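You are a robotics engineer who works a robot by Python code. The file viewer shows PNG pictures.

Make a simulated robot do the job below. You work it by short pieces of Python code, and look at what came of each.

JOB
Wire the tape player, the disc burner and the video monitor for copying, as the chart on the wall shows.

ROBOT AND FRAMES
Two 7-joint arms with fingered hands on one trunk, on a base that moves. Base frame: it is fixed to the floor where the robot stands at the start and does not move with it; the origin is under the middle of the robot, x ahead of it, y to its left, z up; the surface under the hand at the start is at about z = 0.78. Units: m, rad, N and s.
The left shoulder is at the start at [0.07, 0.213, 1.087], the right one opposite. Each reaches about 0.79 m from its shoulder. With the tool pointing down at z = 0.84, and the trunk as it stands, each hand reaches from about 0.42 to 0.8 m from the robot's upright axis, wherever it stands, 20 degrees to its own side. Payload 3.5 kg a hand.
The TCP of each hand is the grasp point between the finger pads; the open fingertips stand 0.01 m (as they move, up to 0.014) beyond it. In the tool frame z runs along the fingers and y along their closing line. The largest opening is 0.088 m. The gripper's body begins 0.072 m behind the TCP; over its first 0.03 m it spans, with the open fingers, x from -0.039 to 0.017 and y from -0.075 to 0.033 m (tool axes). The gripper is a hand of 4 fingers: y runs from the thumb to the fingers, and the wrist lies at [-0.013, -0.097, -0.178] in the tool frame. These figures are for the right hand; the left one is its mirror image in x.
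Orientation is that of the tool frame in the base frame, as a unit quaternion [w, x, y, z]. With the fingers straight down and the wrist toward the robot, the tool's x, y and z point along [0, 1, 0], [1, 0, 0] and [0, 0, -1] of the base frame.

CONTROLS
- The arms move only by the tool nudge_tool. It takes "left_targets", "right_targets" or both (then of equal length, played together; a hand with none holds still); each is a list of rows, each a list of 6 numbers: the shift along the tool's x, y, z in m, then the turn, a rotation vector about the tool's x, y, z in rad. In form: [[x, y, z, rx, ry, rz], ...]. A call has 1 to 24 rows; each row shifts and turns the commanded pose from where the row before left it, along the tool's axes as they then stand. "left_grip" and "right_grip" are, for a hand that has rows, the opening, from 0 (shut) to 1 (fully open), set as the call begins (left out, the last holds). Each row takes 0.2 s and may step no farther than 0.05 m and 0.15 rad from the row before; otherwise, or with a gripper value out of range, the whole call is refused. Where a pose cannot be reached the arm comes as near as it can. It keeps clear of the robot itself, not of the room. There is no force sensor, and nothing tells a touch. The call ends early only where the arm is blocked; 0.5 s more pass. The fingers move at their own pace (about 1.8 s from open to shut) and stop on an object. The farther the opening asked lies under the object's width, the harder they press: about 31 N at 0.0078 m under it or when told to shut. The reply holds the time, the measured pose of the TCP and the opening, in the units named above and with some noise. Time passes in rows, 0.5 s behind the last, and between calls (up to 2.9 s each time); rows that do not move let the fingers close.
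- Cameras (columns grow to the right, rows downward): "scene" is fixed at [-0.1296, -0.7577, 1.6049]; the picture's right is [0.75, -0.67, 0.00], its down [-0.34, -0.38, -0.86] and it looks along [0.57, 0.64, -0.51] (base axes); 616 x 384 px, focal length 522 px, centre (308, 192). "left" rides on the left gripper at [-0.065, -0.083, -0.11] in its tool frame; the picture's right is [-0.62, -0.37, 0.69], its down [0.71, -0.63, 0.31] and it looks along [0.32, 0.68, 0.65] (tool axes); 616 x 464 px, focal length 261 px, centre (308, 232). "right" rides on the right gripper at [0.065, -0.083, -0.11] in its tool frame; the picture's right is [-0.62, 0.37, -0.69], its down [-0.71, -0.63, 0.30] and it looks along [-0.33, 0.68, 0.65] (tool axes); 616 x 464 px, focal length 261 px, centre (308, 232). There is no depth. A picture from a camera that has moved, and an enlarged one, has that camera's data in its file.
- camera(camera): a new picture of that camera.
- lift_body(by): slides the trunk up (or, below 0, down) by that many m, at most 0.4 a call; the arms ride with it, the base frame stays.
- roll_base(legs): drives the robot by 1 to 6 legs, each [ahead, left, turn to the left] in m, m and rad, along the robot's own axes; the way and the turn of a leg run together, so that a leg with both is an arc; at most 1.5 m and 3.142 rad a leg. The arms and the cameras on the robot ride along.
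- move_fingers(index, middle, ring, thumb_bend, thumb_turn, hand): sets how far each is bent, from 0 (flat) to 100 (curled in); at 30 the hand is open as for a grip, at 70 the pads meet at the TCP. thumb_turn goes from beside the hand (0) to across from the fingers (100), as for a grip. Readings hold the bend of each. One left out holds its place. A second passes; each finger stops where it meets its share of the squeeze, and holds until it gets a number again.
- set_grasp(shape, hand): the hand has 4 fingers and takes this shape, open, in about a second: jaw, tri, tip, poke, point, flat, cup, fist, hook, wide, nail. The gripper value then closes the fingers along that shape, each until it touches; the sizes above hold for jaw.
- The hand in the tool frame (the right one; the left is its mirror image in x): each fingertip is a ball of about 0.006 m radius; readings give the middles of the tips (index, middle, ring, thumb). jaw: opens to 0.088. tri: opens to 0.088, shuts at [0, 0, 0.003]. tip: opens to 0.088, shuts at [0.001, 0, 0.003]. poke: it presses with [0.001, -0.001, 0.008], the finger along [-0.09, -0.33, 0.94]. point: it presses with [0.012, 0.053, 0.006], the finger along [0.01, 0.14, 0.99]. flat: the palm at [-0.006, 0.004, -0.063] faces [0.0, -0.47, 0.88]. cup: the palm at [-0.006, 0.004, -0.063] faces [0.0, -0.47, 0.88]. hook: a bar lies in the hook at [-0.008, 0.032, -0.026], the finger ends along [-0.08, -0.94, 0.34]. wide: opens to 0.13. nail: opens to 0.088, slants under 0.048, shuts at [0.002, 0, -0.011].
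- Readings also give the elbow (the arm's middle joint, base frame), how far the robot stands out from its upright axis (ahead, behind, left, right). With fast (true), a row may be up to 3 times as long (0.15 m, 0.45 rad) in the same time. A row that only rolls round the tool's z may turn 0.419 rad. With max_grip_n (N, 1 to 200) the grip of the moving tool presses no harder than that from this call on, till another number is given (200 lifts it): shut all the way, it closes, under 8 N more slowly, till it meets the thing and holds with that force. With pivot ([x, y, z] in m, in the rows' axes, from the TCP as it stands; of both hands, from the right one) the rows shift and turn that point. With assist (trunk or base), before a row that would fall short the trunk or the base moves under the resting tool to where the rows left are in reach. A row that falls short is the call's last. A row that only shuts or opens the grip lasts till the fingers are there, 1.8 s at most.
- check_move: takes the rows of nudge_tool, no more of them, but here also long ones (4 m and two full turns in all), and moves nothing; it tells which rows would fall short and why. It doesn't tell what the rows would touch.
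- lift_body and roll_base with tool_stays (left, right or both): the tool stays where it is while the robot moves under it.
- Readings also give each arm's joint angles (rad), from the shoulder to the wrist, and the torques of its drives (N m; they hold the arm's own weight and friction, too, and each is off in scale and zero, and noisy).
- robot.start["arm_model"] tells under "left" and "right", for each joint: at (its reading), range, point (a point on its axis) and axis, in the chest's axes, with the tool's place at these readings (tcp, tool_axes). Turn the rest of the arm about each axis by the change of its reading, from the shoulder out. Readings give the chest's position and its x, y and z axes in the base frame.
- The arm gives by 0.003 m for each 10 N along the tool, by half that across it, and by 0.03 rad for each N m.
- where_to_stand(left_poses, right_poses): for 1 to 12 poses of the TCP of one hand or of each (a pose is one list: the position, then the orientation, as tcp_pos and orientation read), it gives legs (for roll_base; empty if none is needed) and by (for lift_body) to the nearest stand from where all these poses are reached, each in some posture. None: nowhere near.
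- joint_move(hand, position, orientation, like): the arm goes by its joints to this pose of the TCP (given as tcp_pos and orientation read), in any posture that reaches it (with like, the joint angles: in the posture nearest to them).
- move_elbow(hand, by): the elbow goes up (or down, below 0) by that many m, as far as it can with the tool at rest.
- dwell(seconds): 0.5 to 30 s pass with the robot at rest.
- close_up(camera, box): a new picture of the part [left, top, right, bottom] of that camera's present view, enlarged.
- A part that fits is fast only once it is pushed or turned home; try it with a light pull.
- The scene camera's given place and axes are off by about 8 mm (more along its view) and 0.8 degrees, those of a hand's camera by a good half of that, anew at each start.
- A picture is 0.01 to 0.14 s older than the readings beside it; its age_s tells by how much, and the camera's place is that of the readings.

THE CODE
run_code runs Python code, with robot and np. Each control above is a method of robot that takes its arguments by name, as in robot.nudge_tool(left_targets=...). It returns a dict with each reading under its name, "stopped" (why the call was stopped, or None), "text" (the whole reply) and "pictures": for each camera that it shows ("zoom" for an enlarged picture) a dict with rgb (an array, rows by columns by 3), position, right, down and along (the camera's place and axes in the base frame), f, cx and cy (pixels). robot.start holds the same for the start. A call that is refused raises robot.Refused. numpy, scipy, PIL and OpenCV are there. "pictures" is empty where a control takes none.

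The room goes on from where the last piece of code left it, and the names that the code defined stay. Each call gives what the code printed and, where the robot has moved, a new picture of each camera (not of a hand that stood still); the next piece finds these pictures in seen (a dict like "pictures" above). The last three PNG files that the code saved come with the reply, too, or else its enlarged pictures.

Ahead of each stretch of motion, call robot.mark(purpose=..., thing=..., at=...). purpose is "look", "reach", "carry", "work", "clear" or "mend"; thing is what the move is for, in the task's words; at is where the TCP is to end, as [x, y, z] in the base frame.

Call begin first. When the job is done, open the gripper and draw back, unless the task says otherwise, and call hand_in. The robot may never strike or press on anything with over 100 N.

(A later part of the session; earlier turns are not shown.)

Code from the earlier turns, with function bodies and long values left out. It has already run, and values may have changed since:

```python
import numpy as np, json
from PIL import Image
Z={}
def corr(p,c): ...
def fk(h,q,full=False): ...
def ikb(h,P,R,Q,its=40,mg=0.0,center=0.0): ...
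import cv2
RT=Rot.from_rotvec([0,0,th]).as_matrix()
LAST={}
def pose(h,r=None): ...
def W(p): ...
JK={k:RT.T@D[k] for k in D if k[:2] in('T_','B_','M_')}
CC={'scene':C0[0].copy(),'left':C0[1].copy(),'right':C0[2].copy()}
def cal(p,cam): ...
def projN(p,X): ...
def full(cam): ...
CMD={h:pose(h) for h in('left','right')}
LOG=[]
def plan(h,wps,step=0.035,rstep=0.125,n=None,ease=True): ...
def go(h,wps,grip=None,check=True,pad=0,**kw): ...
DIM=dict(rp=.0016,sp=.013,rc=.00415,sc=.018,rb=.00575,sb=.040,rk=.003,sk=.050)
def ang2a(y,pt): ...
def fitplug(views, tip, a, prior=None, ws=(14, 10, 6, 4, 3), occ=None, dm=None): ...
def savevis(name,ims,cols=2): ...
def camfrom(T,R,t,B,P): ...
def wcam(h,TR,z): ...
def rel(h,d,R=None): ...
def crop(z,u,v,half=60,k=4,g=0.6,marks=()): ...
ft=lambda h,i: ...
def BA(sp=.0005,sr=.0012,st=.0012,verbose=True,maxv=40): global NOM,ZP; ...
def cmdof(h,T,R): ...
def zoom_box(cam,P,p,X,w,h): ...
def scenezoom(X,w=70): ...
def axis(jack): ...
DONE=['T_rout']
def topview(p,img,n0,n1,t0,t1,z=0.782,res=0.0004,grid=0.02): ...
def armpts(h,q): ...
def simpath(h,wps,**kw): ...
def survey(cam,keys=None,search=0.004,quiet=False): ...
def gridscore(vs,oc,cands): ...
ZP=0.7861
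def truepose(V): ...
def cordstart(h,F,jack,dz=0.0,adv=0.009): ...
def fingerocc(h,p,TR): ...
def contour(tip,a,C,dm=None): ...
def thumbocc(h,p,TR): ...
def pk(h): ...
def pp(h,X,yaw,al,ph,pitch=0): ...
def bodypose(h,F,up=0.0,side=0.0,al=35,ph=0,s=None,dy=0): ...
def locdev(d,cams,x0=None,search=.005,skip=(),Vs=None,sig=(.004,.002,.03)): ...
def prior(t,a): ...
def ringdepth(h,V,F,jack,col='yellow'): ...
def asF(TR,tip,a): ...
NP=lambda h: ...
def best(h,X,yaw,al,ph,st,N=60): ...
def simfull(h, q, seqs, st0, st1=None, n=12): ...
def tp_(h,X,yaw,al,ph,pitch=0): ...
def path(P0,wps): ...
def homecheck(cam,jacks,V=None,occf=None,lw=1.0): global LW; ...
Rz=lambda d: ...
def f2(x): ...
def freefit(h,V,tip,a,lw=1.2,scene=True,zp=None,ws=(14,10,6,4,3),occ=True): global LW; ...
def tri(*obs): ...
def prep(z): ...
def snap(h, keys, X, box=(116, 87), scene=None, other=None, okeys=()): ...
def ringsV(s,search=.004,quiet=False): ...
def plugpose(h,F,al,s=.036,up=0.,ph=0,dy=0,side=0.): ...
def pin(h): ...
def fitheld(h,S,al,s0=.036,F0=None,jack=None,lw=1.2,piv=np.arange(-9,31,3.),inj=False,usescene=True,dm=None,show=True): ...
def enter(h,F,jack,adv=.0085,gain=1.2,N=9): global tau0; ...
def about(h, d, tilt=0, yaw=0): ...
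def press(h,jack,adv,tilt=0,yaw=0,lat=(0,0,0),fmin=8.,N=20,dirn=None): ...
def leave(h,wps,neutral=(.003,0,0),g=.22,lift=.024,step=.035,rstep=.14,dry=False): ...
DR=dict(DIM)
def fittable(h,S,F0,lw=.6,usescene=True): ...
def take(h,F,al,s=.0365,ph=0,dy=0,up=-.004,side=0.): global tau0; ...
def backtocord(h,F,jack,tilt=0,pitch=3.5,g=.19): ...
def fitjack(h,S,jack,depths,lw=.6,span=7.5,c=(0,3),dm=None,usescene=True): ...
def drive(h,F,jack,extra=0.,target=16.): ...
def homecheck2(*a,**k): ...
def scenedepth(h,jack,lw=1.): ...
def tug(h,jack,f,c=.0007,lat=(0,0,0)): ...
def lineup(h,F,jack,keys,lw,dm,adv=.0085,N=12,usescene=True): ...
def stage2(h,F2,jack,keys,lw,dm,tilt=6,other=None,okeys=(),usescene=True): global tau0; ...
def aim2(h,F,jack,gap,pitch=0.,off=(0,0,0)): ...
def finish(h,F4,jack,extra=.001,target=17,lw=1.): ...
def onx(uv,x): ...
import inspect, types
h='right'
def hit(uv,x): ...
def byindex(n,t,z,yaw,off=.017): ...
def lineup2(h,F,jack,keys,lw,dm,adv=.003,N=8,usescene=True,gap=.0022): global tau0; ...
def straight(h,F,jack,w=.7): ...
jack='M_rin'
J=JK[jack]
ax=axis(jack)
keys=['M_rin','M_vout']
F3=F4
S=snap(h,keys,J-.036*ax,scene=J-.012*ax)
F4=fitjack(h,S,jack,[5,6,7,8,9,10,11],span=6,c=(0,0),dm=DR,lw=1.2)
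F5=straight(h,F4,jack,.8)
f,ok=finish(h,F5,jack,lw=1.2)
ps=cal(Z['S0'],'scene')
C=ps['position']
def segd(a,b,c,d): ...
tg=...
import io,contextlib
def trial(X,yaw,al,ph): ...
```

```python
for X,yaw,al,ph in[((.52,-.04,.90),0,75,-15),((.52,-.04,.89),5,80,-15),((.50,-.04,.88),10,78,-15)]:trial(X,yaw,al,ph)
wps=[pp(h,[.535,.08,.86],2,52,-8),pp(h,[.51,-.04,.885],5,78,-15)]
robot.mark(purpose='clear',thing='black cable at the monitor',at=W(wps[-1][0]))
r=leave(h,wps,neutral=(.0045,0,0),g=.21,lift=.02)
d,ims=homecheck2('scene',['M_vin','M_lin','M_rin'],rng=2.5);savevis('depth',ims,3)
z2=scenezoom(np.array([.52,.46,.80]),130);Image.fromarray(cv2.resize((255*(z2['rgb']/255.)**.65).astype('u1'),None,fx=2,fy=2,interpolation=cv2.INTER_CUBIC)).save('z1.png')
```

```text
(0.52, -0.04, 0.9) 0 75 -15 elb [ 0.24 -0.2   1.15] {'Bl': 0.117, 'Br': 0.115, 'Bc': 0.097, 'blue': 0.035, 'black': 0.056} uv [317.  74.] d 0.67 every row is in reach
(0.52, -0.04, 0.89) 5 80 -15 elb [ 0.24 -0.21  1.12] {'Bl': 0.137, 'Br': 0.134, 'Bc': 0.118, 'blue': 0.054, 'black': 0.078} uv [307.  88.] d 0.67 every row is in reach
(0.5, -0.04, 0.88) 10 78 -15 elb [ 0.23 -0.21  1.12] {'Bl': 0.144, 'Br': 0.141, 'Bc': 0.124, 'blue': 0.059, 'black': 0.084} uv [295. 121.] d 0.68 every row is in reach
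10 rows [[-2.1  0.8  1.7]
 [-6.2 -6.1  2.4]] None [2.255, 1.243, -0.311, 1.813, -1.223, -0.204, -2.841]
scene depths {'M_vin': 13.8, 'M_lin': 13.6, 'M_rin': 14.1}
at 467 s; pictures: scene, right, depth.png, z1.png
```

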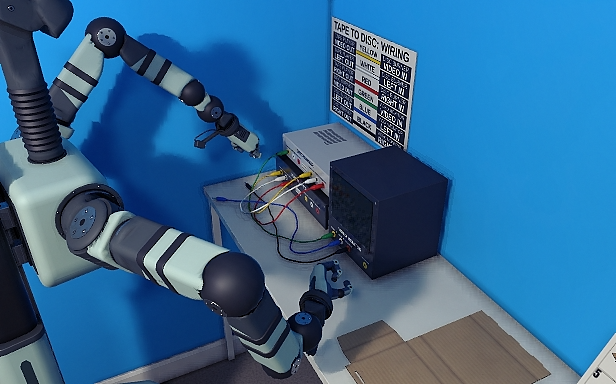

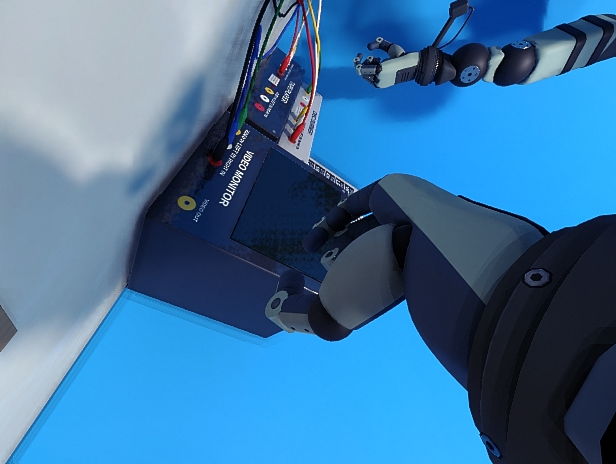

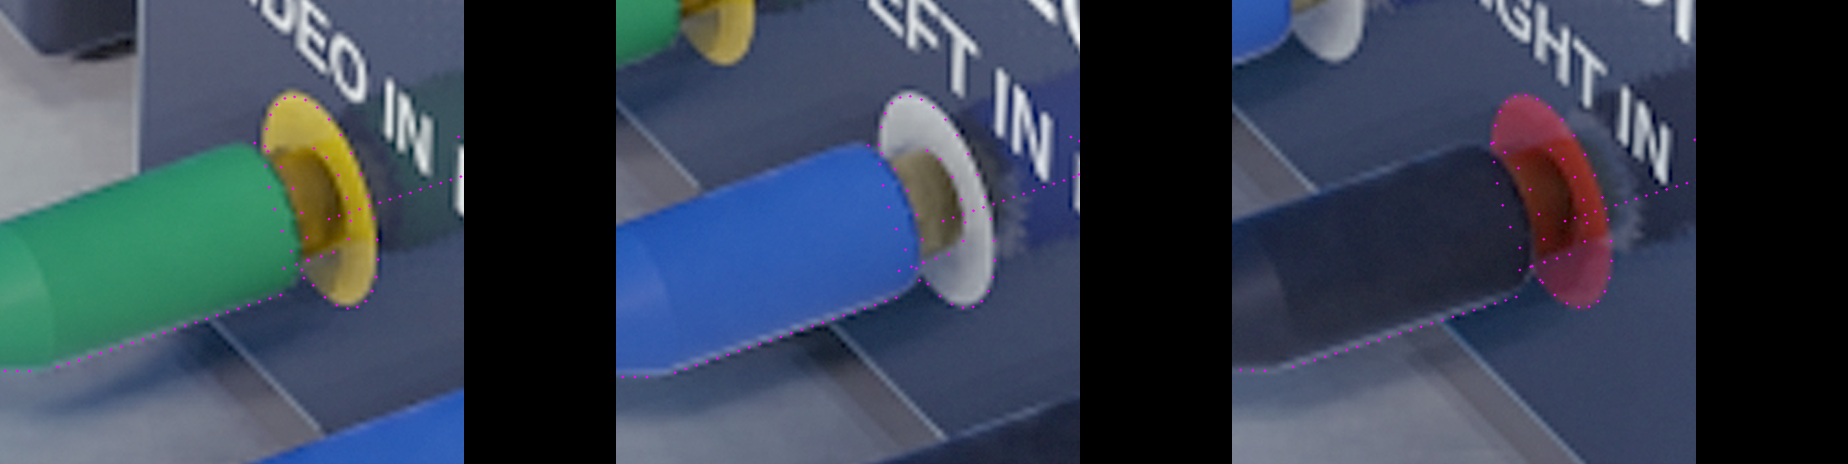

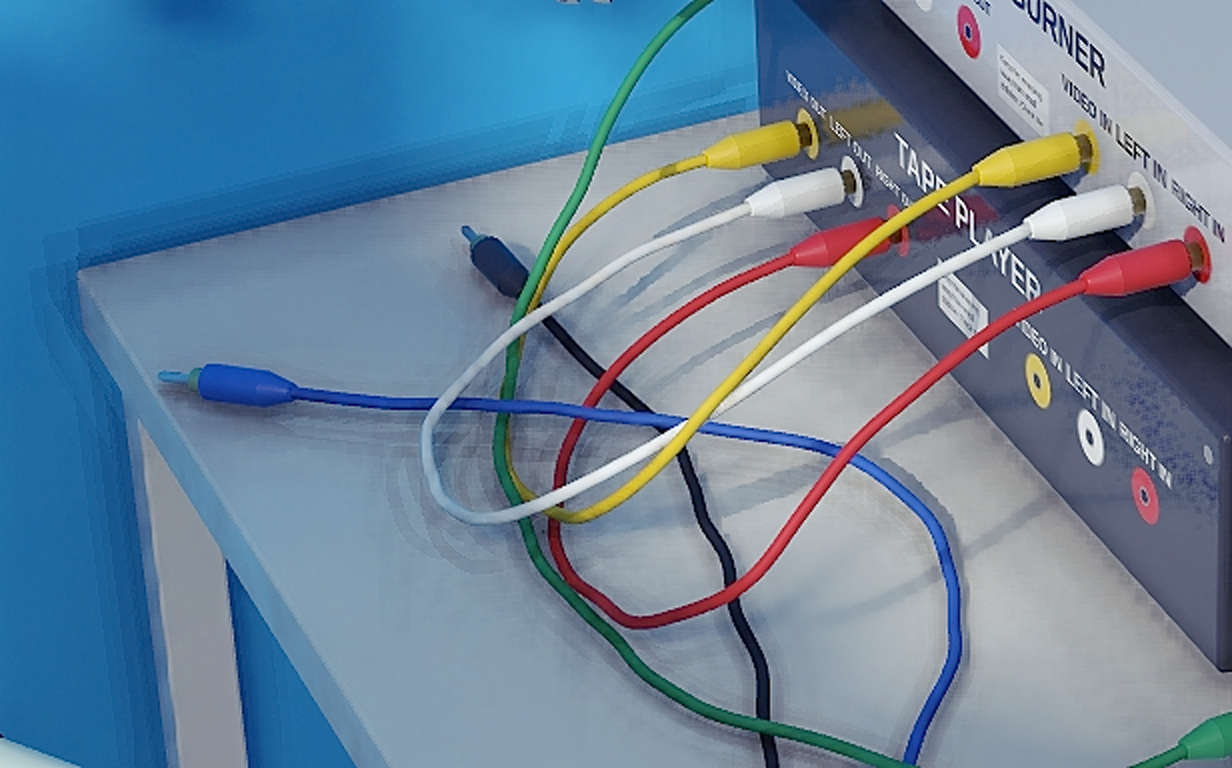

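```python
h='left'
PL=full('left');Image.fromarray(cv2.resize((255*(PL['rgb']/255.)**.65).astype('u1'),None,fx=2,fy=2,interpolation=cv2.INTER_CUBIC)).save('l.png')
z2=scenezoom(np.array([.50,.46,.785]),170);p=cal(z2,'scene');I1=topview(p,z2['rgb'],.36,.66,.26,.66,z=.784)
VL=survey('left',keys=['T_vin','T_lin','T_rin'],quiet=True);TRL=truepose(VL);I2=topview(wcam('left',TRL,PL),PL['rgb'],.36,.66,.26,.66,z=.784)
Image.fromarray(I1).save('top.png');Image.fromarray(I2).save('top2.png')
print(pose('left')[0],CMD['left'][0],list(VL['ob']))
```

```text
[0.5031 0.5076 0.9334] [0.5031 0.5091 0.932 ] ['T_vin', 'T_lin', 'T_rin']
at 467 s; pictures: l.png, top.png, top2.png
```

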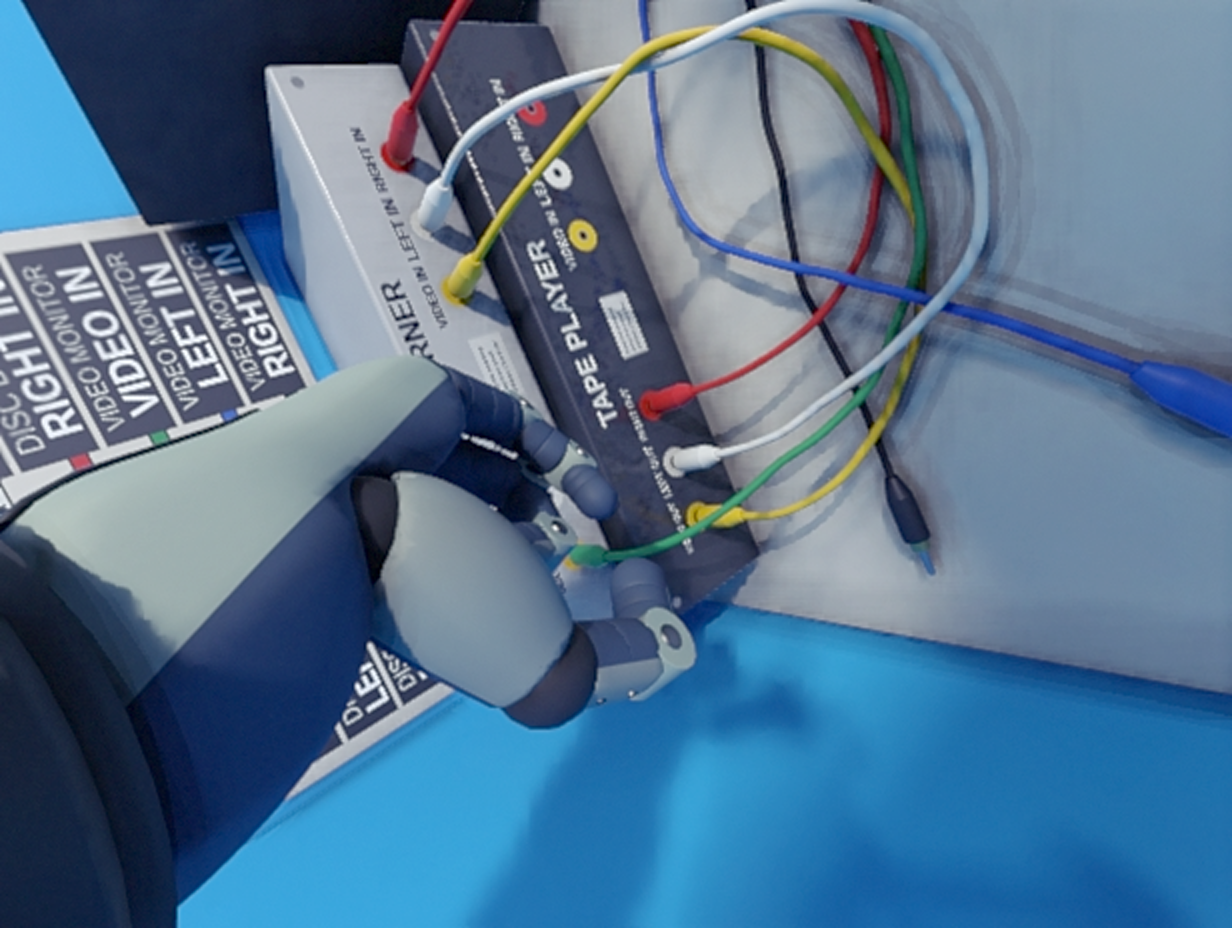

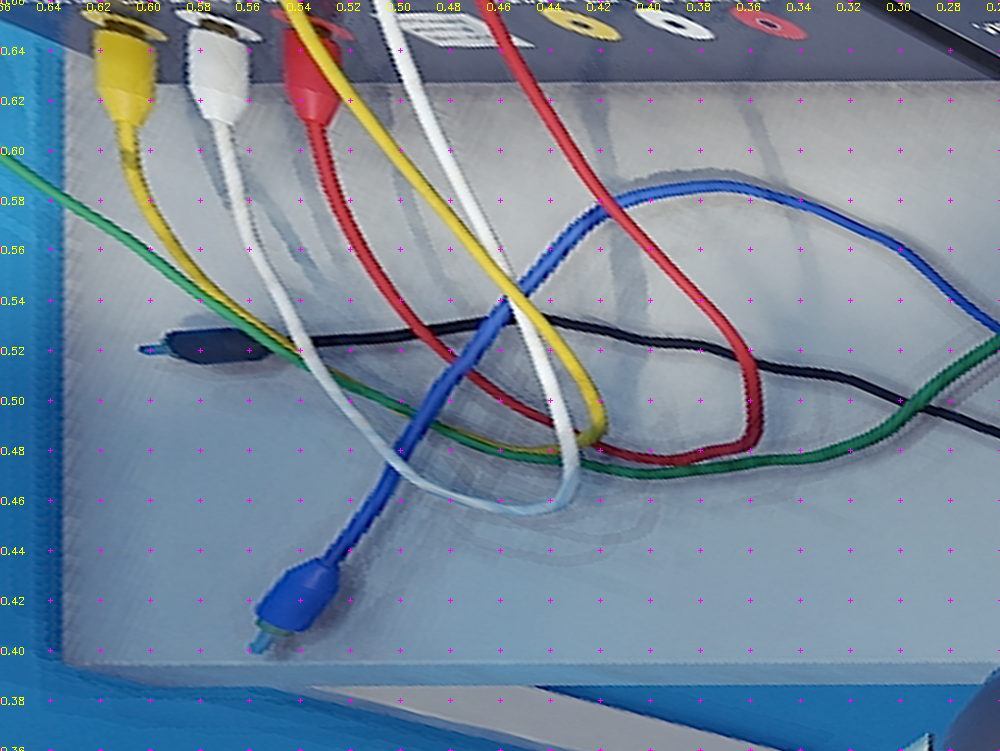

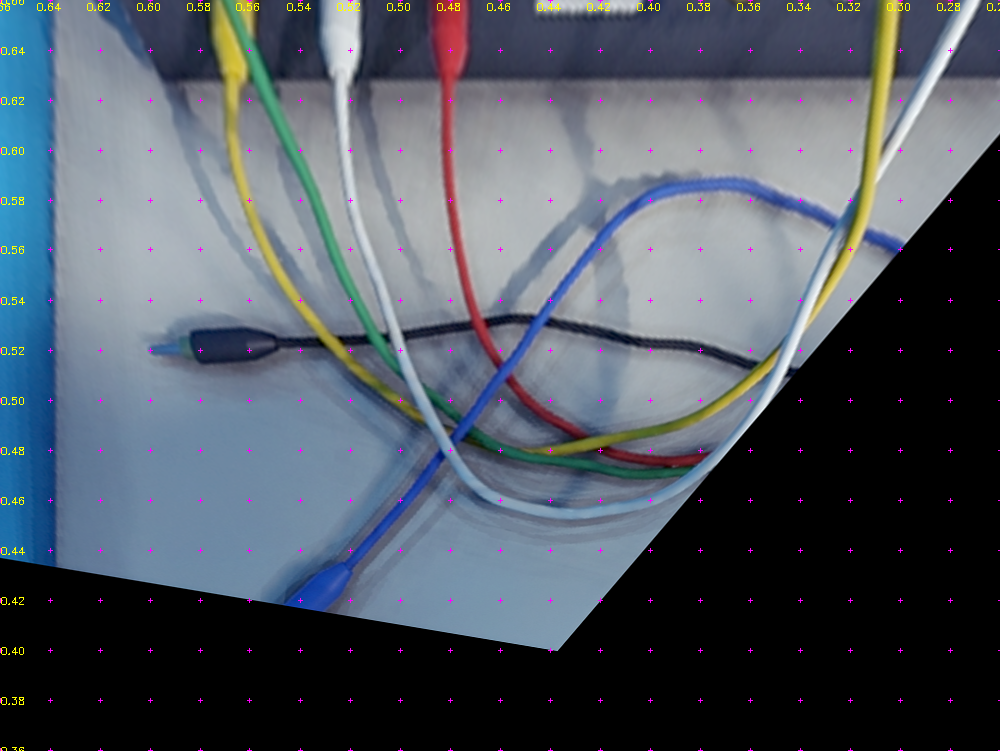

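```python
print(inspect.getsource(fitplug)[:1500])
def fit2(tip,a,lw,flat=False):
    X=tip-.028*a;zs=scenezoom(X,50);zs['lw']=max(lw,.9);ps=cal(zs,'scene');vs=[(ps,zs)]
    P=full('left');V=survey('left',keys=['T_vin','T_lin','T_rin'],quiet=True);TR=truepose(V);p0=wcam('left',TR,P);z=zoom_box('left',P,p0,X,116,87);z['lw']=lw;p=wcam('left',TR,z);vs.append((p,z))
    c=[]
    y0=np.degrees(np.arctan2(a[1],a[0]))
    for dn in np.arange(-.006,.0061,.002):
        for dt in np.arange(-.008,.0081,.002):
            for y in np.arange(-9,9.1,3):
                for pt in(0,-4):
                    aa=ang2a(np.radians(y0+y),np.radians(pt));m=X+[dn,dt,0];m[2]=ZP-.0094*aa[2];c.append((m+.028*aa,aa))
    tip,a=c[int(gridscore(vs,[[],[]],c).argmax())]
    F=fitplug(vs,tip,a,ws=(9,6,4,3),occ=[[],[]],dm=DIM,prior=lambda t,a:[a[2]/(.004 if flat else .2),((t-.0186*a)[2]-ZP)/.0004])
    print(F['tip'],np.round(np.degrees([np.arctan2(F['a'][1],F['a'][0]),np.arcsin(F['a'][2])]),1),F['inl']);return F
FBL=fit2(np.array([.398,.556,ZP]),ang2a(np.radians(135),0),.6);FKL=fit2(np.array([.5205,.599,ZP]),ang2a(np.radians(93),0),1.2,True)
savevis('fit',FBL['vis']+FKL['vis'])
locdev('B',['scene','left','right'])
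print(JK['B_lout'],JK['B_rout'],axis('B_lout'))
```

```text
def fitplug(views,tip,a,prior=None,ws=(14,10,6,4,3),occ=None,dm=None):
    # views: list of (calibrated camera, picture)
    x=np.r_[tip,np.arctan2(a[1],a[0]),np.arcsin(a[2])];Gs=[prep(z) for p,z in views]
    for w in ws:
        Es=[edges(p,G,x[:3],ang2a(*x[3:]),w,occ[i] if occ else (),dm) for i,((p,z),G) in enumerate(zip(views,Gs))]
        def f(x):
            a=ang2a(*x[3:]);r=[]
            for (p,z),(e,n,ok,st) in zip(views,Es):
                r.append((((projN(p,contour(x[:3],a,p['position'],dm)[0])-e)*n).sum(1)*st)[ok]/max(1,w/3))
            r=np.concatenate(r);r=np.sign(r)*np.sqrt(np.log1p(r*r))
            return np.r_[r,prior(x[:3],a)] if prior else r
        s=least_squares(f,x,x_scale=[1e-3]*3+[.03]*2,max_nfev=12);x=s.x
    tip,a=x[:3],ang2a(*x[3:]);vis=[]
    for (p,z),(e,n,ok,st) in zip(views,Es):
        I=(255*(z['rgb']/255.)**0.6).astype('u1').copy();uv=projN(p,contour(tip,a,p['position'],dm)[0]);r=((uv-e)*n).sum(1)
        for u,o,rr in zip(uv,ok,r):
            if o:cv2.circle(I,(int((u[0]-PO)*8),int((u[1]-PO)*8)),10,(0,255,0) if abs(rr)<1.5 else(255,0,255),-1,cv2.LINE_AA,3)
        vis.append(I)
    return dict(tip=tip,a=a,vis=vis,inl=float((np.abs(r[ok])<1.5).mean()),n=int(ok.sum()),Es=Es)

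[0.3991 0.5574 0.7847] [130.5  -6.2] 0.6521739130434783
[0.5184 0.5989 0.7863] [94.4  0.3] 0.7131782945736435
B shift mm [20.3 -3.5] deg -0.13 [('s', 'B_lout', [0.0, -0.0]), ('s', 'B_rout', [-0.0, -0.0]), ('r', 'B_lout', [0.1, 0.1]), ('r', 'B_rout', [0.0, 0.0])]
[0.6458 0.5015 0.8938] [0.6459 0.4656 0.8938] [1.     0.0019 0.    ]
at 467 s; pictures: fit.png
```

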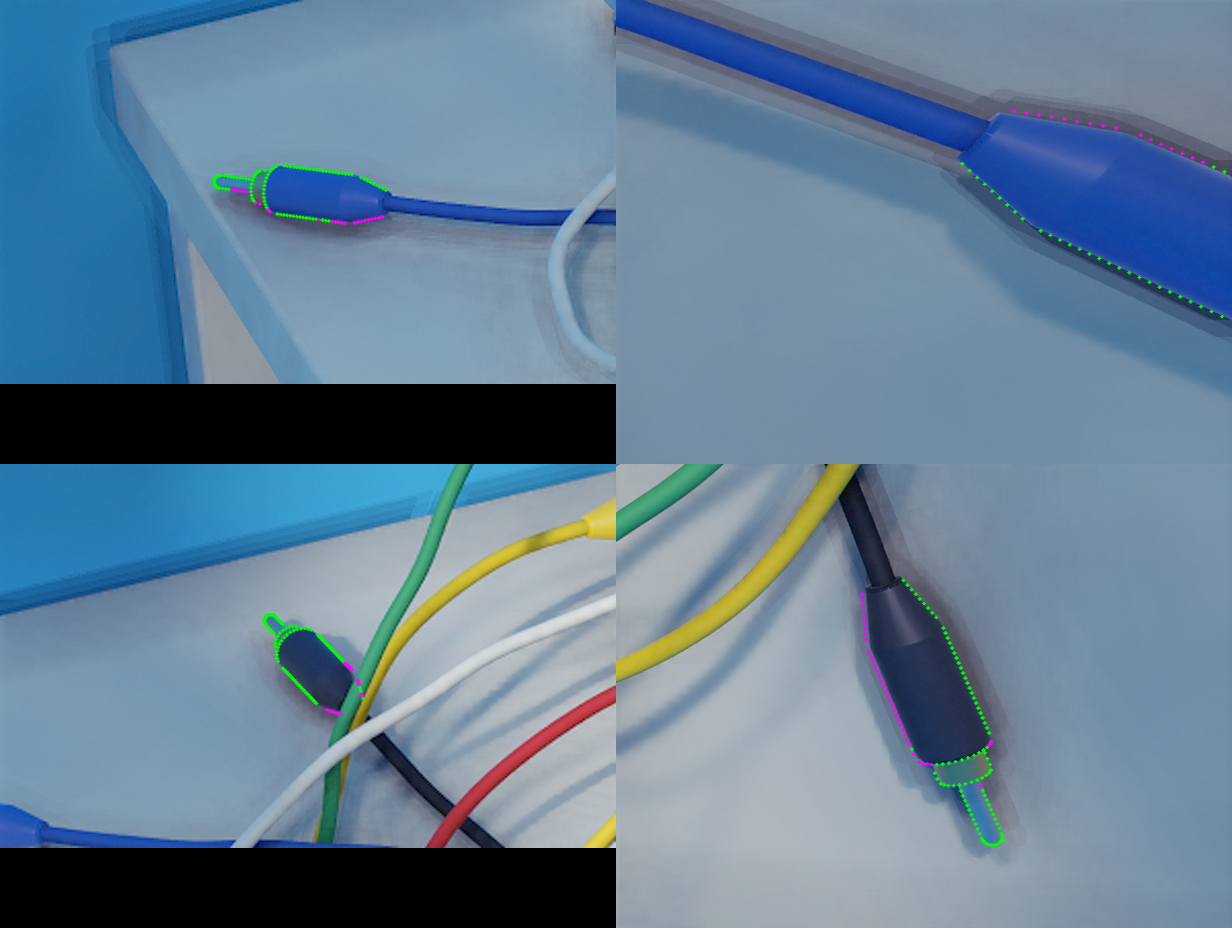

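```python
jack='B_lout';J=JK[jack];ax=axis(jack);yj=np.degrees(np.arctan2(ax[1],ax[0]))
for al,dy in((40,0),(40,-8),(34,0)):
    T,R=bodypose(h,FBL,up=.018,al=al,s=.0365,ph=-1,dy=dy)
    wps=[pp(h,[.45,.515,.865],100,40,6),cmdof(h,T,R)]
    res=simpath(h,wps);print({k:np.round(v,3).tolist() for k,v in res[-1][0].items()})
print([ (j['range']) for j in robot.start['arm_model']['left']['joints']] if 'joints' in robot.start['arm_model']['left'] else robot.start['arm_model']['left'].keys())
old=CMD[h]
wps2=wps+[pp(h,[.44,.515,.83],115,38,0),pp(h,[.50,.485,.885],55,36,10),pp(h,[.56,.49,.905],12,35,18),pp(h,J-.048*ax,yj,34,22)]
rows,out=plan(h,wps2,step=.035,rstep=.14);print(len(rows))
c=RT.T@np.array(LAST['chest position']);Cx=RT.T@np.array(LAST['chest axes']).T;q=np.array(LAST[h+'_joint angles'])
for i,(p,R) in enumerate(out):
    Q,e,_=ikb(h,(Cx.T@(p-c))[None],(Cx.T@R)[None],q[None],its=12);q=Q[0];A=armpts(h,q)
    if i%3==0 or i==len(out)-1:print(i,np.round(q,2),round(e[0],4),{k:round(float(v[1]),3) for k,v in A.items()})
```

```text
max t {'elb': np.float64(0.505), 'j5': np.float64(0.453), 'wr': np.float64(0.463), 'j7': np.float64(0.471), 'cam': np.float64(0.458), 'tcp': np.float64(0.537)} min cam z 0.837 err 0.0 q end [ 1.91 -0.33  0.39  1.42  1.25 -0.21  0.21]
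every row is in reach
{'elb': [0.272, 0.411, 1.153], 'j5': [0.387, 0.336, 0.976], 'wr': [0.41, 0.393, 0.938], 'j7': [0.417, 0.436, 0.905], 'cam': [0.432, 0.391, 0.837], 'tcp': [0.417, 0.537, 0.796]}
max t {'elb': np.float64(0.504), 'j5': np.float64(0.453), 'wr': np.float64(0.463), 'j7': np.float64(0.47), 'cam': np.float64(0.458), 'tcp': np.float64(0.538)} min cam z 0.837 err 0.0 q end [ 1.95 -0.31  0.41  1.55  1.19 -0.08  0.21]
every row is in reach
{'elb': [0.27, 0.415, 1.166], 'j5': [0.369, 0.342, 0.98], 'wr': [0.391, 0.396, 0.938], 'j7': [0.404, 0.438, 0.905], 'cam': [0.413, 0.391, 0.837], 'tcp': [0.418, 0.538, 0.796]}
max t {'elb': np.float64(0.505), 'j5': np.float64(0.453), 'wr': np.float64(0.463), 'j7': np.float64(0.471), 'cam': np.float64(0.458), 'tcp': np.float64(0.536)} min cam z 0.848 err 0.0 q end [ 1.96 -0.25  0.44  1.52  1.19 -0.13  0.3 ]
every row is in reach
{'elb': [0.27, 0.43, 1.17], 'j5': [0.379, 0.351, 0.991], 'wr': [0.4, 0.404, 0.948], 'j7': [0.41, 0.445, 0.912], 'cam': [0.429, 0.394, 0.848], 'tcp': [0.418, 0.536, 0.795]}
dict_keys(['at', 'range', 'point', 'axis', 'slides', 'tcp', 'tool_axes'])
29
0 [ 2.45  0.05  0.39  1.8   0.4   0.02 -1.16] 0.0 {'elb': 0.504, 'j5': 0.453, 'wr': 0.463, 'j7': 0.471, 'cam': 0.457, 'tcp': 0.51}
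3 [ 2.37 -0.08  0.44  1.83  0.69  0.12 -0.65] 0.0 {'elb': 0.468, 'j5': 0.403, 'wr': 0.431, 'j7': 0.452, 'cam': 0.418, 'tcp': 0.516}
6 [ 2.23 -0.2   0.46  1.74  0.95  0.04 -0.2 ] 0.0 {'elb': 0.438, 'j5': 0.366, 'wr': 0.408, 'j7': 0.44, 'cam': 0.393, 'tcp': 0.523}
9 [ 2.03 -0.25  0.45  1.62  1.13 -0.05  0.18] 0.0 {'elb': 0.43, 'j5': 0.353, 'wr': 0.404, 'j7': 0.443, 'cam': 0.391, 'tcp': 0.534}
12 [ 2.04 -0.28  0.45  1.6   1.14 -0.05  0.16] 0.0 {'elb': 0.421, 'j5': 0.343, 'wr': 0.394, 'j7': 0.433, 'cam': 0.382, 'tcp': 0.526}
15 [ 2.19 -0.23  0.46  1.75  0.92  0.13 -0.15] 0.0 {'elb': 0.432, 'j5': 0.36, 'wr': 0.401, 'j7': 0.431, 'cam': 0.383, 'tcp': 0.509}
18 [ 2.29 -0.1   0.43  1.83  0.61  0.24 -0.6 ] 0.0 {'elb': 0.465, 'j5': 0.402, 'wr': 0.426, 'j7': 0.442, 'cam': 0.406, 'tcp': 0.496}
21 [ 2.33  0.03  0.34  1.78  0.25  0.16 -1.15] 0.0 {'elb': 0.506, 'j5': 0.462, 'wr': 0.464, 'j7': 0.466, 'cam': 0.45, 'tcp': 0.492}
24 [ 2.29  0.1   0.26  1.61 -0.02 -0.1  -1.59] 0.0 {'elb': 0.528, 'j5': 0.509, 'wr': 0.499, 'j7': 0.49, 'cam': 0.501, 'tcp': 0.493}
27 [ 2.09  0.09  0.21  1.16 -0.21 -0.51 -1.9 ] 0.0 {'elb': 0.532, 'j5': 0.544, 'wr': 0.531, 'j7': 0.514, 'cam': 0.552, 'tcp': 0.5}
28 [ 2.03  0.08  0.21  1.05 -0.24 -0.58 -1.94] 0.0 {'elb': 0.532, 'j5': 0.549, 'wr': 0.536, 'j7': 0.519, 'cam': 0.56, 'tcp': 0.504}
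at 467 s; pictures: scene
```

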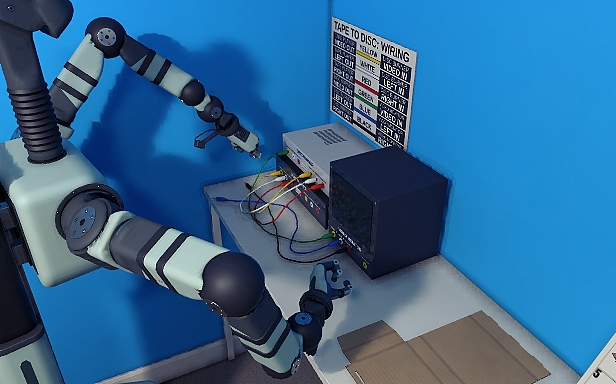

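```python
T,R=bodypose(h,FBL,up=.018,al=35,s=.0365,ph=-1,dy=0)
wps=[pp(h,[.45,.515,.865],100,38,6),cmdof(h,T,R)]
robot.mark(purpose='reach',thing='blue cable, free plug',at=W(T))
r=go(h,wps,grip=.22,step=.035,rstep=.14)
X=FBL['tip']-.03*FBL['a'];S=snap(h,['T_vin','T_lin','T_rin','B_lout','B_rout'],X,scene=X)
def fittable2(h,S,F0,lw=.6,usescene=True):
    V=ringsV(S['own']);TR=truepose(V);z=S['own']['z'];z['lw']=lw;p=wcam(h,TR,z);vs=[(p,z)];oc=[thumbocc(h,p,TR)]
    if usescene:zs=S['scene'];zs['lw']=max(lw,.9);ps=cal(zs,'scene');vs.append((ps,zs));oc.append(fingerocc(h,ps,TR)+thumbocc(h,ps,TR))
    F=fitplug(vs,F0['tip'],F0['a'],ws=(14,9,6,4,3),occ=oc,dm=DIM,prior=lambda t,a:[(a[2]-F0['a'][2])/.05,((t-.0186*a)[2]-ZP)/.0003]);F['TR']=TR;savevis('fit',F['vis'])
    print('plug',F['tip'],'yaw,pitch',np.round(np.degrees([np.arctan2(F['a'][1],F['a'][0]),np.arcsin(F['a'][2])]),1),'inl',round(F['inl'],2),'true-cmd',np.round((TR[0]-CMD[h][0])*1000,1));return F
F=fittable2(h,S,FBL)
```

```text
12 rows; off mm [-0.9  0.6  0.6] mrad [ 7.3 -7.7  0.1] stopped None | []
left no rings
plug [0.3995 0.5606 0.7823] yaw,pitch [130.1  -7.1] inl 0.59 true-cmd [-0.1  1.  -0.1]
at 470 s; pictures: scene, left, fit.png
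```

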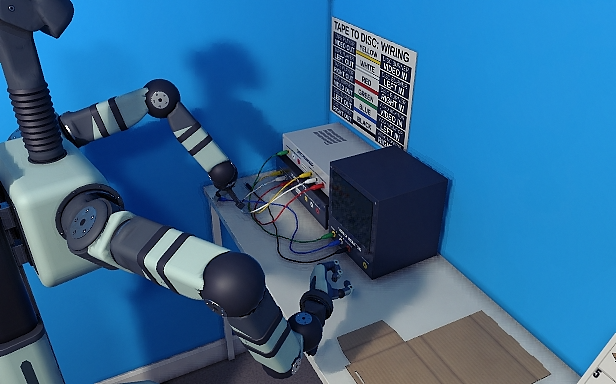

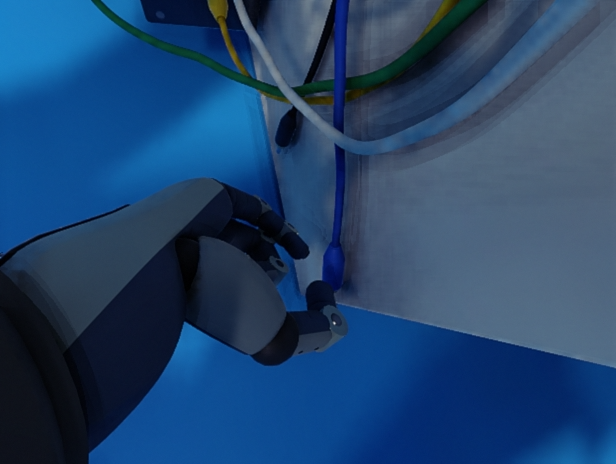

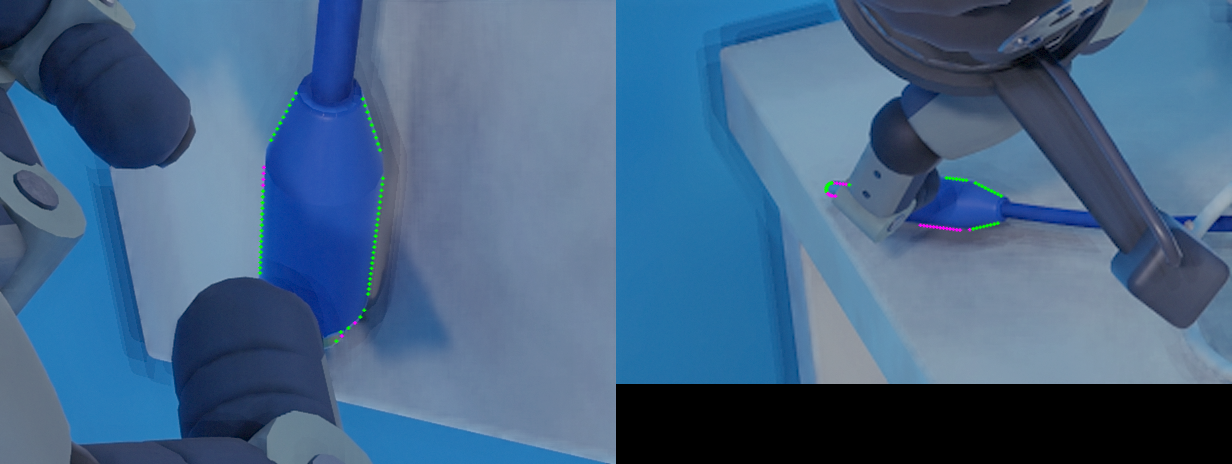

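```python
Fa=F;Fo=fittable2(h,S,dict(tip=Fa['tip']+[0,0,.0015],a=ang2a(np.radians(130),np.radians(-3))),usescene=False)
for G in(FBL,Fa,Fo):
    X=G['tip']-.0365*G['a'];print(np.round(X,4),'in tool',np.round(Fo['TR'][1].T@(X-Fo['TR'][0])*1000,1))
zs=S['scene'];ps=cal(zs,'scene');TR=Fo['TR']
pts=[TR[0]+TR[1]@ft(h,3),TR[0]+TR[1]@np.array([-.065,-.083,-.11])]
u,v=projN(ps,Fo['tip']-.03*Fo['a']);Image.fromarray(crop(zs,u,v,150,3,marks=[(*q,.1) for q in projN(ps,contour(Fo['tip'],Fo['a'],ps['position'])[0])[::2]]+[(*projN(ps,pts[0]),1)])).save('c.png')
```

```text
left no rings
plug [0.3998 0.56   0.7825] yaw,pitch [129.7  -7.2] inl 0.96 true-cmd [-0.1  1.  -0.1]
[0.4226 0.5298 0.7886] in tool [-10.9  -1.4  -0.3]
[0.4228 0.5329 0.7868] in tool [-10.2   0.8   2.5]
[0.423  0.5321 0.7871] in tool [-10.6   0.3   1.9]
at 470 s; pictures: fit.png, c.png
```

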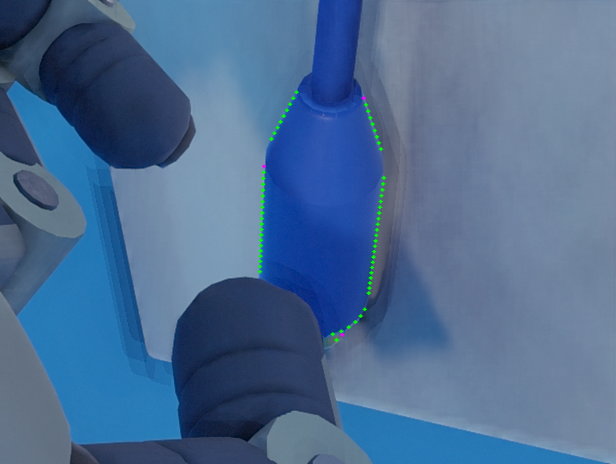

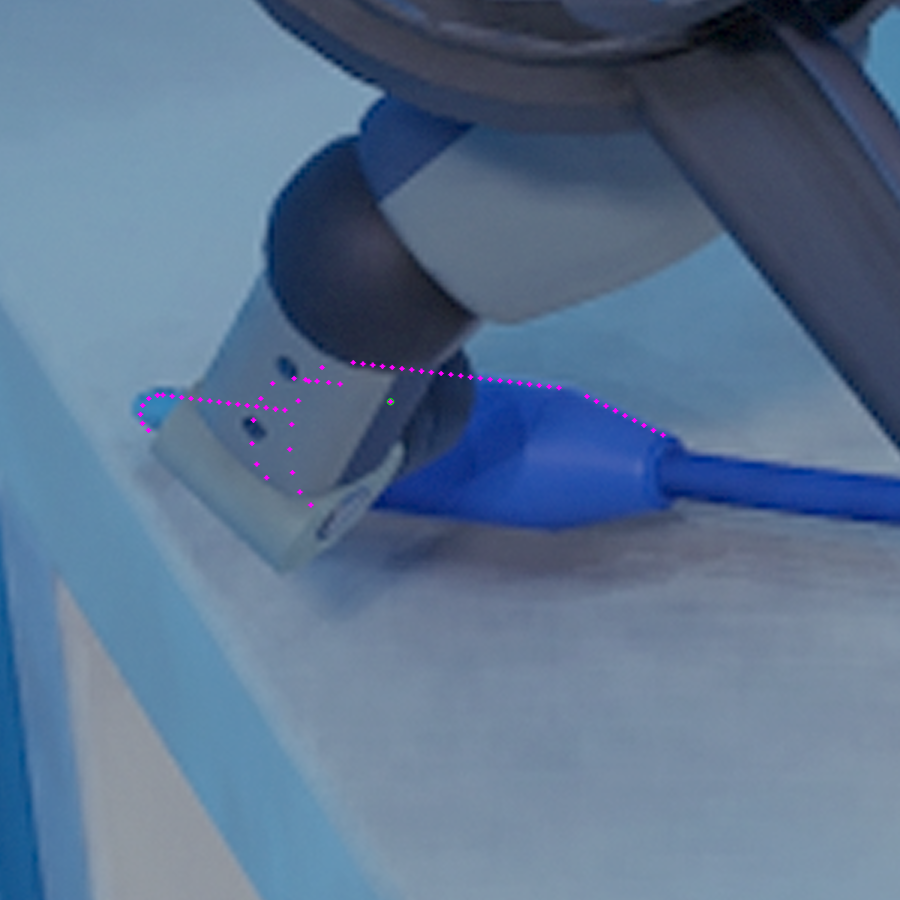

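```python
F=Fo;robot.mark(purpose='reach',thing='blue cable, free plug',at=W(F['tip']-.0365*F['a']))
take(h,F,35,ph=-1,up=-.0036,s=.036)
```

```text
descend [  0.5   1.7 -20.2]
3 rows; off mm [-0.4  1.4  3.7] mrad [  6.4 -12.5   3. ] stopped None | []
[[0.434, 0.5431, 0.7869], [0.4104, 0.5233, 0.7868]] [ 0.8093 -0.3281 -5.6768]
5 rows; off mm [1.9 3.3 3.2] mrad [  5.9 -14.3   2.7] stopped None tau [10.24, 1.02, 1.69, -1.46, -0.55, -0.36, 0.09] tips [-0.0017  0.0097 -0.0118] [-0.002  -0.012  -0.0131]
[[0.4327, 0.5415, 0.7864], [0.4167, 0.5268, 0.7868]] [-1.5549 -2.3448 -4.5981] 0.0122
at 473 s; pictures: scene, left, g.png
```

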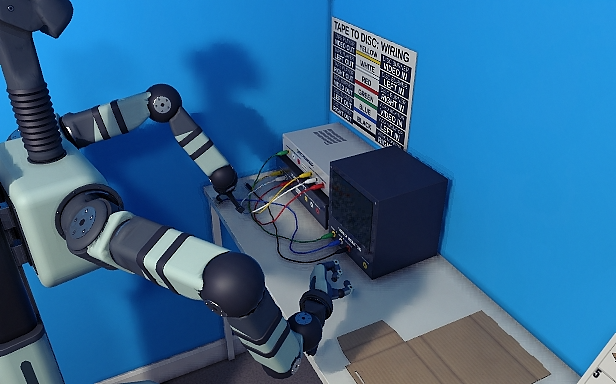

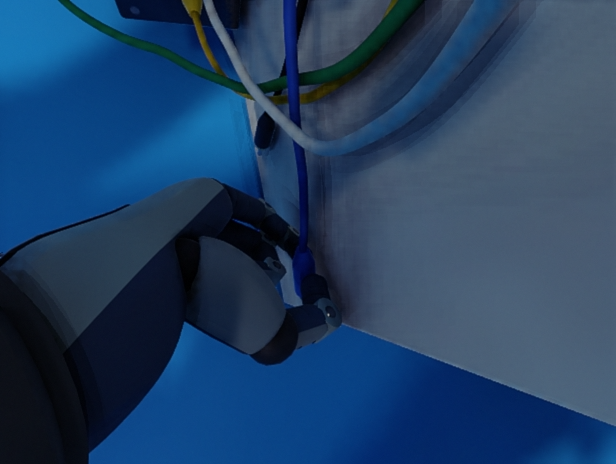

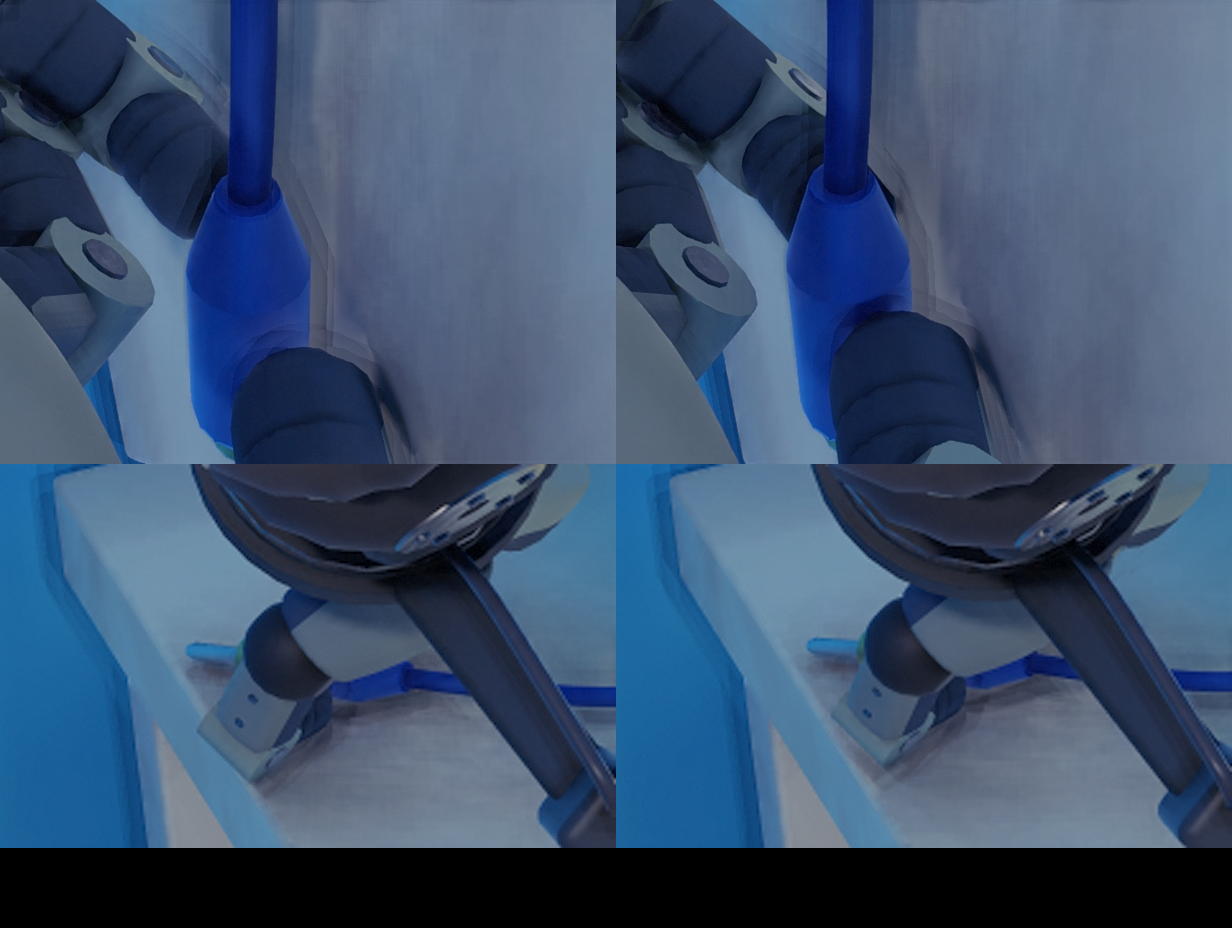

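```python
S=snap(h,[],F['tip']-.034*F['a']);G=fitheld(h,S,42,s0=.036,jack=jack,lw=.6,piv=np.arange(-6,10,3.));print(LAST['left_finger_gap'])
```

```text
left no rings
own  jack-tip [244.9 -61.5 111.6] yaw,pitch [134.4  -7.5] alpha 42.1 s 36.9 off [-2.  -2.1 -0.5] inl 0.95 57
0.0122
at 473 s; pictures: fit.png
```

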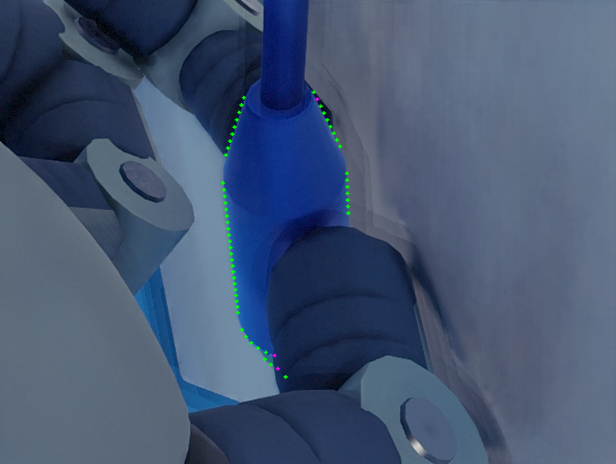

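```python
Sa=S;wend=pp(h,J-.048*ax,yj,36,22)
robot.mark(purpose='carry',thing='blue cable to the burner LEFT OUT',at=W(wend[0]))
r=go(h,[rel(h,[.002,-.001,.014]),rel(h,[.008,-.005,.026])],n=3,max_grip_n=4)
Z['a']=Sa['own']['z'];P=full(h);TR=pose(h);S=snap(h,[],TR[0]+TR[1]@(G['tl']-.034*G['al']));G2=fitheld(h,S,42,F0=G,jack=jack,lw=.6)
print(LAST['left_finger_gap'],ft(h,0),ft(h,3),np.round((G['tl']-.036*G['al'])*1000,1),np.round((G2['tl']-.036*G2['al'])*1000,1))
savevis('g',[G['vis'][0],G2['vis'][0]])
```

```text
3 rows; off mm [-0.4 -0.2  0.5] mrad [ 3.  -8.7  1.7] stopped None | []
left no rings
own  jack-tip [241.1 -51.9  88.6] yaw,pitch [138.   -5.5] alpha 40.1 s 37.7 off [-1.7 -1.9 -0.6] inl 0.9 52
0.0086 [-0.0034  0.0094 -0.0093] [-0.002  -0.0114 -0.0131] [ -0.7   1.7 -12. ] [ -0.8   1.3 -10.4]
at 474 s; pictures: scene, left, fit.png, g.png
```

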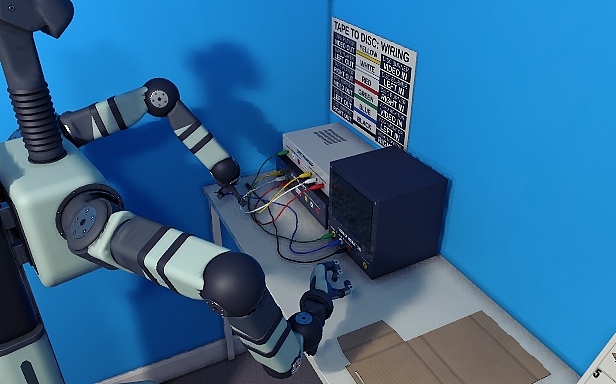

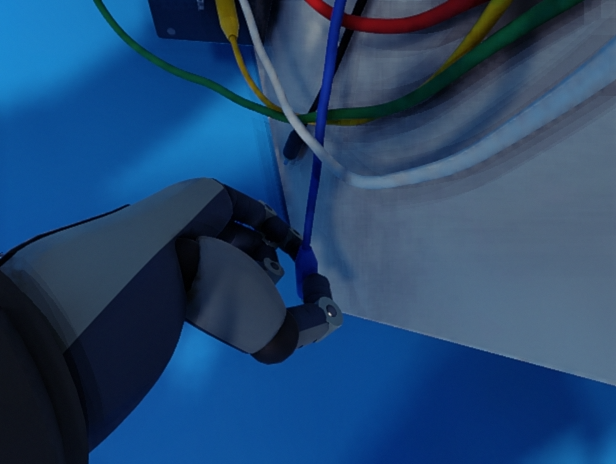

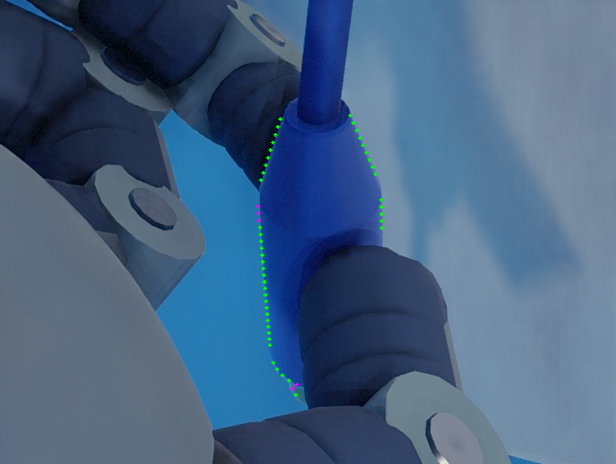

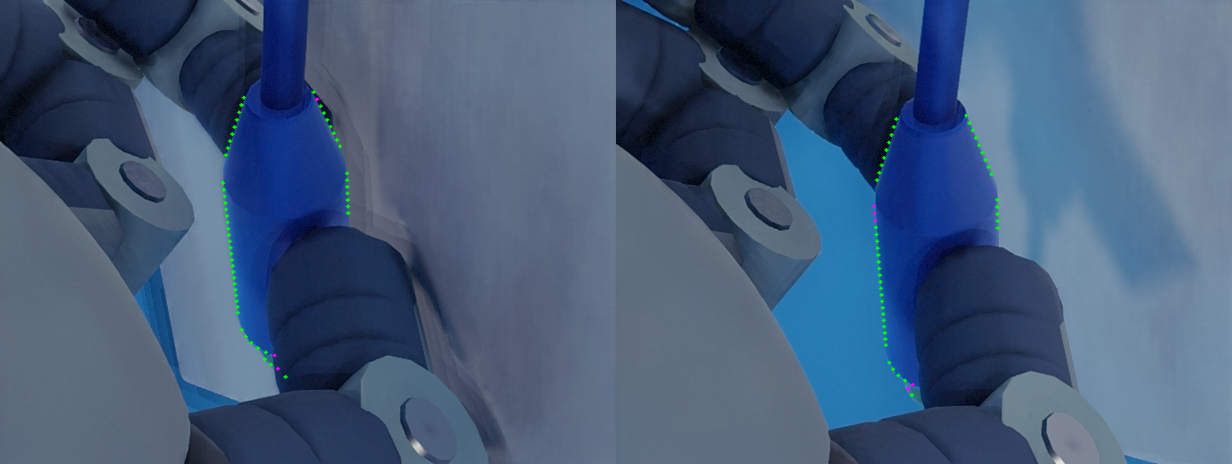

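```python
wend=pp(h,J-.050*ax,yj-4,38,22)
wps=[pp(h,[.455,.505,.85],98,36,3),pp(h,[.505,.487,.892],48,37,11),pp(h,[.57,.494,.912],6,38,19),wend]
res=simpath(h,wps,step=.03,rstep=.14)
r=go(h,wps,step=.03,rstep=.14,max_grip_n=4)
keys=['B_lout','B_rout','T_vin','T_lin','T_rin']
S=snap(h,keys,J-.046*ax,scene=J-.012*ax,other='right',okeys=['B_rout','T_vin','T_lin','T_rin','M_vout']);print(LAST['left_finger_gap'])
F=fitheld(h,S,40,s0=.037,jack=jack,lw=.6)
savevis('g',[(255*(q['rgb']/255.)**.7).astype('u1') for q in (S['other']['z'],S['scene'])])
```

```text
max t {'elb': np.float64(0.538), 'j5': np.float64(0.562), 'wr': np.float64(0.544), 'j7': np.float64(0.525), 'cam': np.float64(0.57), 'tcp': np.float64(0.53)} min cam z 0.86 err 0.0 q end [ 2.05  0.1   0.17  1.1  -0.34 -0.52 -2.01]
every row is in reach
18 rows; off mm [1.  0.3 1.8] mrad [ 4.2 -6.1  0.8] stopped None | []
0.0075
left rings {'T_vin': ([1.0, 0.9], True), 'T_lin': ([1.3, 1.0], True), 'T_rin': ([1.5, 1.1], True)}
own  jack-tip [12.5  3.2 -2.5] yaw,pitch [-5.8  4.7] alpha 33.0 s 36.5 off [0.1 1.8 0.7] inl 0.96 68
scene shift px [-0.   0.1] 2
both jack-tip [12.4  3.7 -2. ] yaw,pitch [-6.3  4.1] alpha 33.5 s 36.7 off [0.2 1.9 0.8] inl 0.41 27
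at 478 s; pictures: scene, left, fit.png, g.png
```

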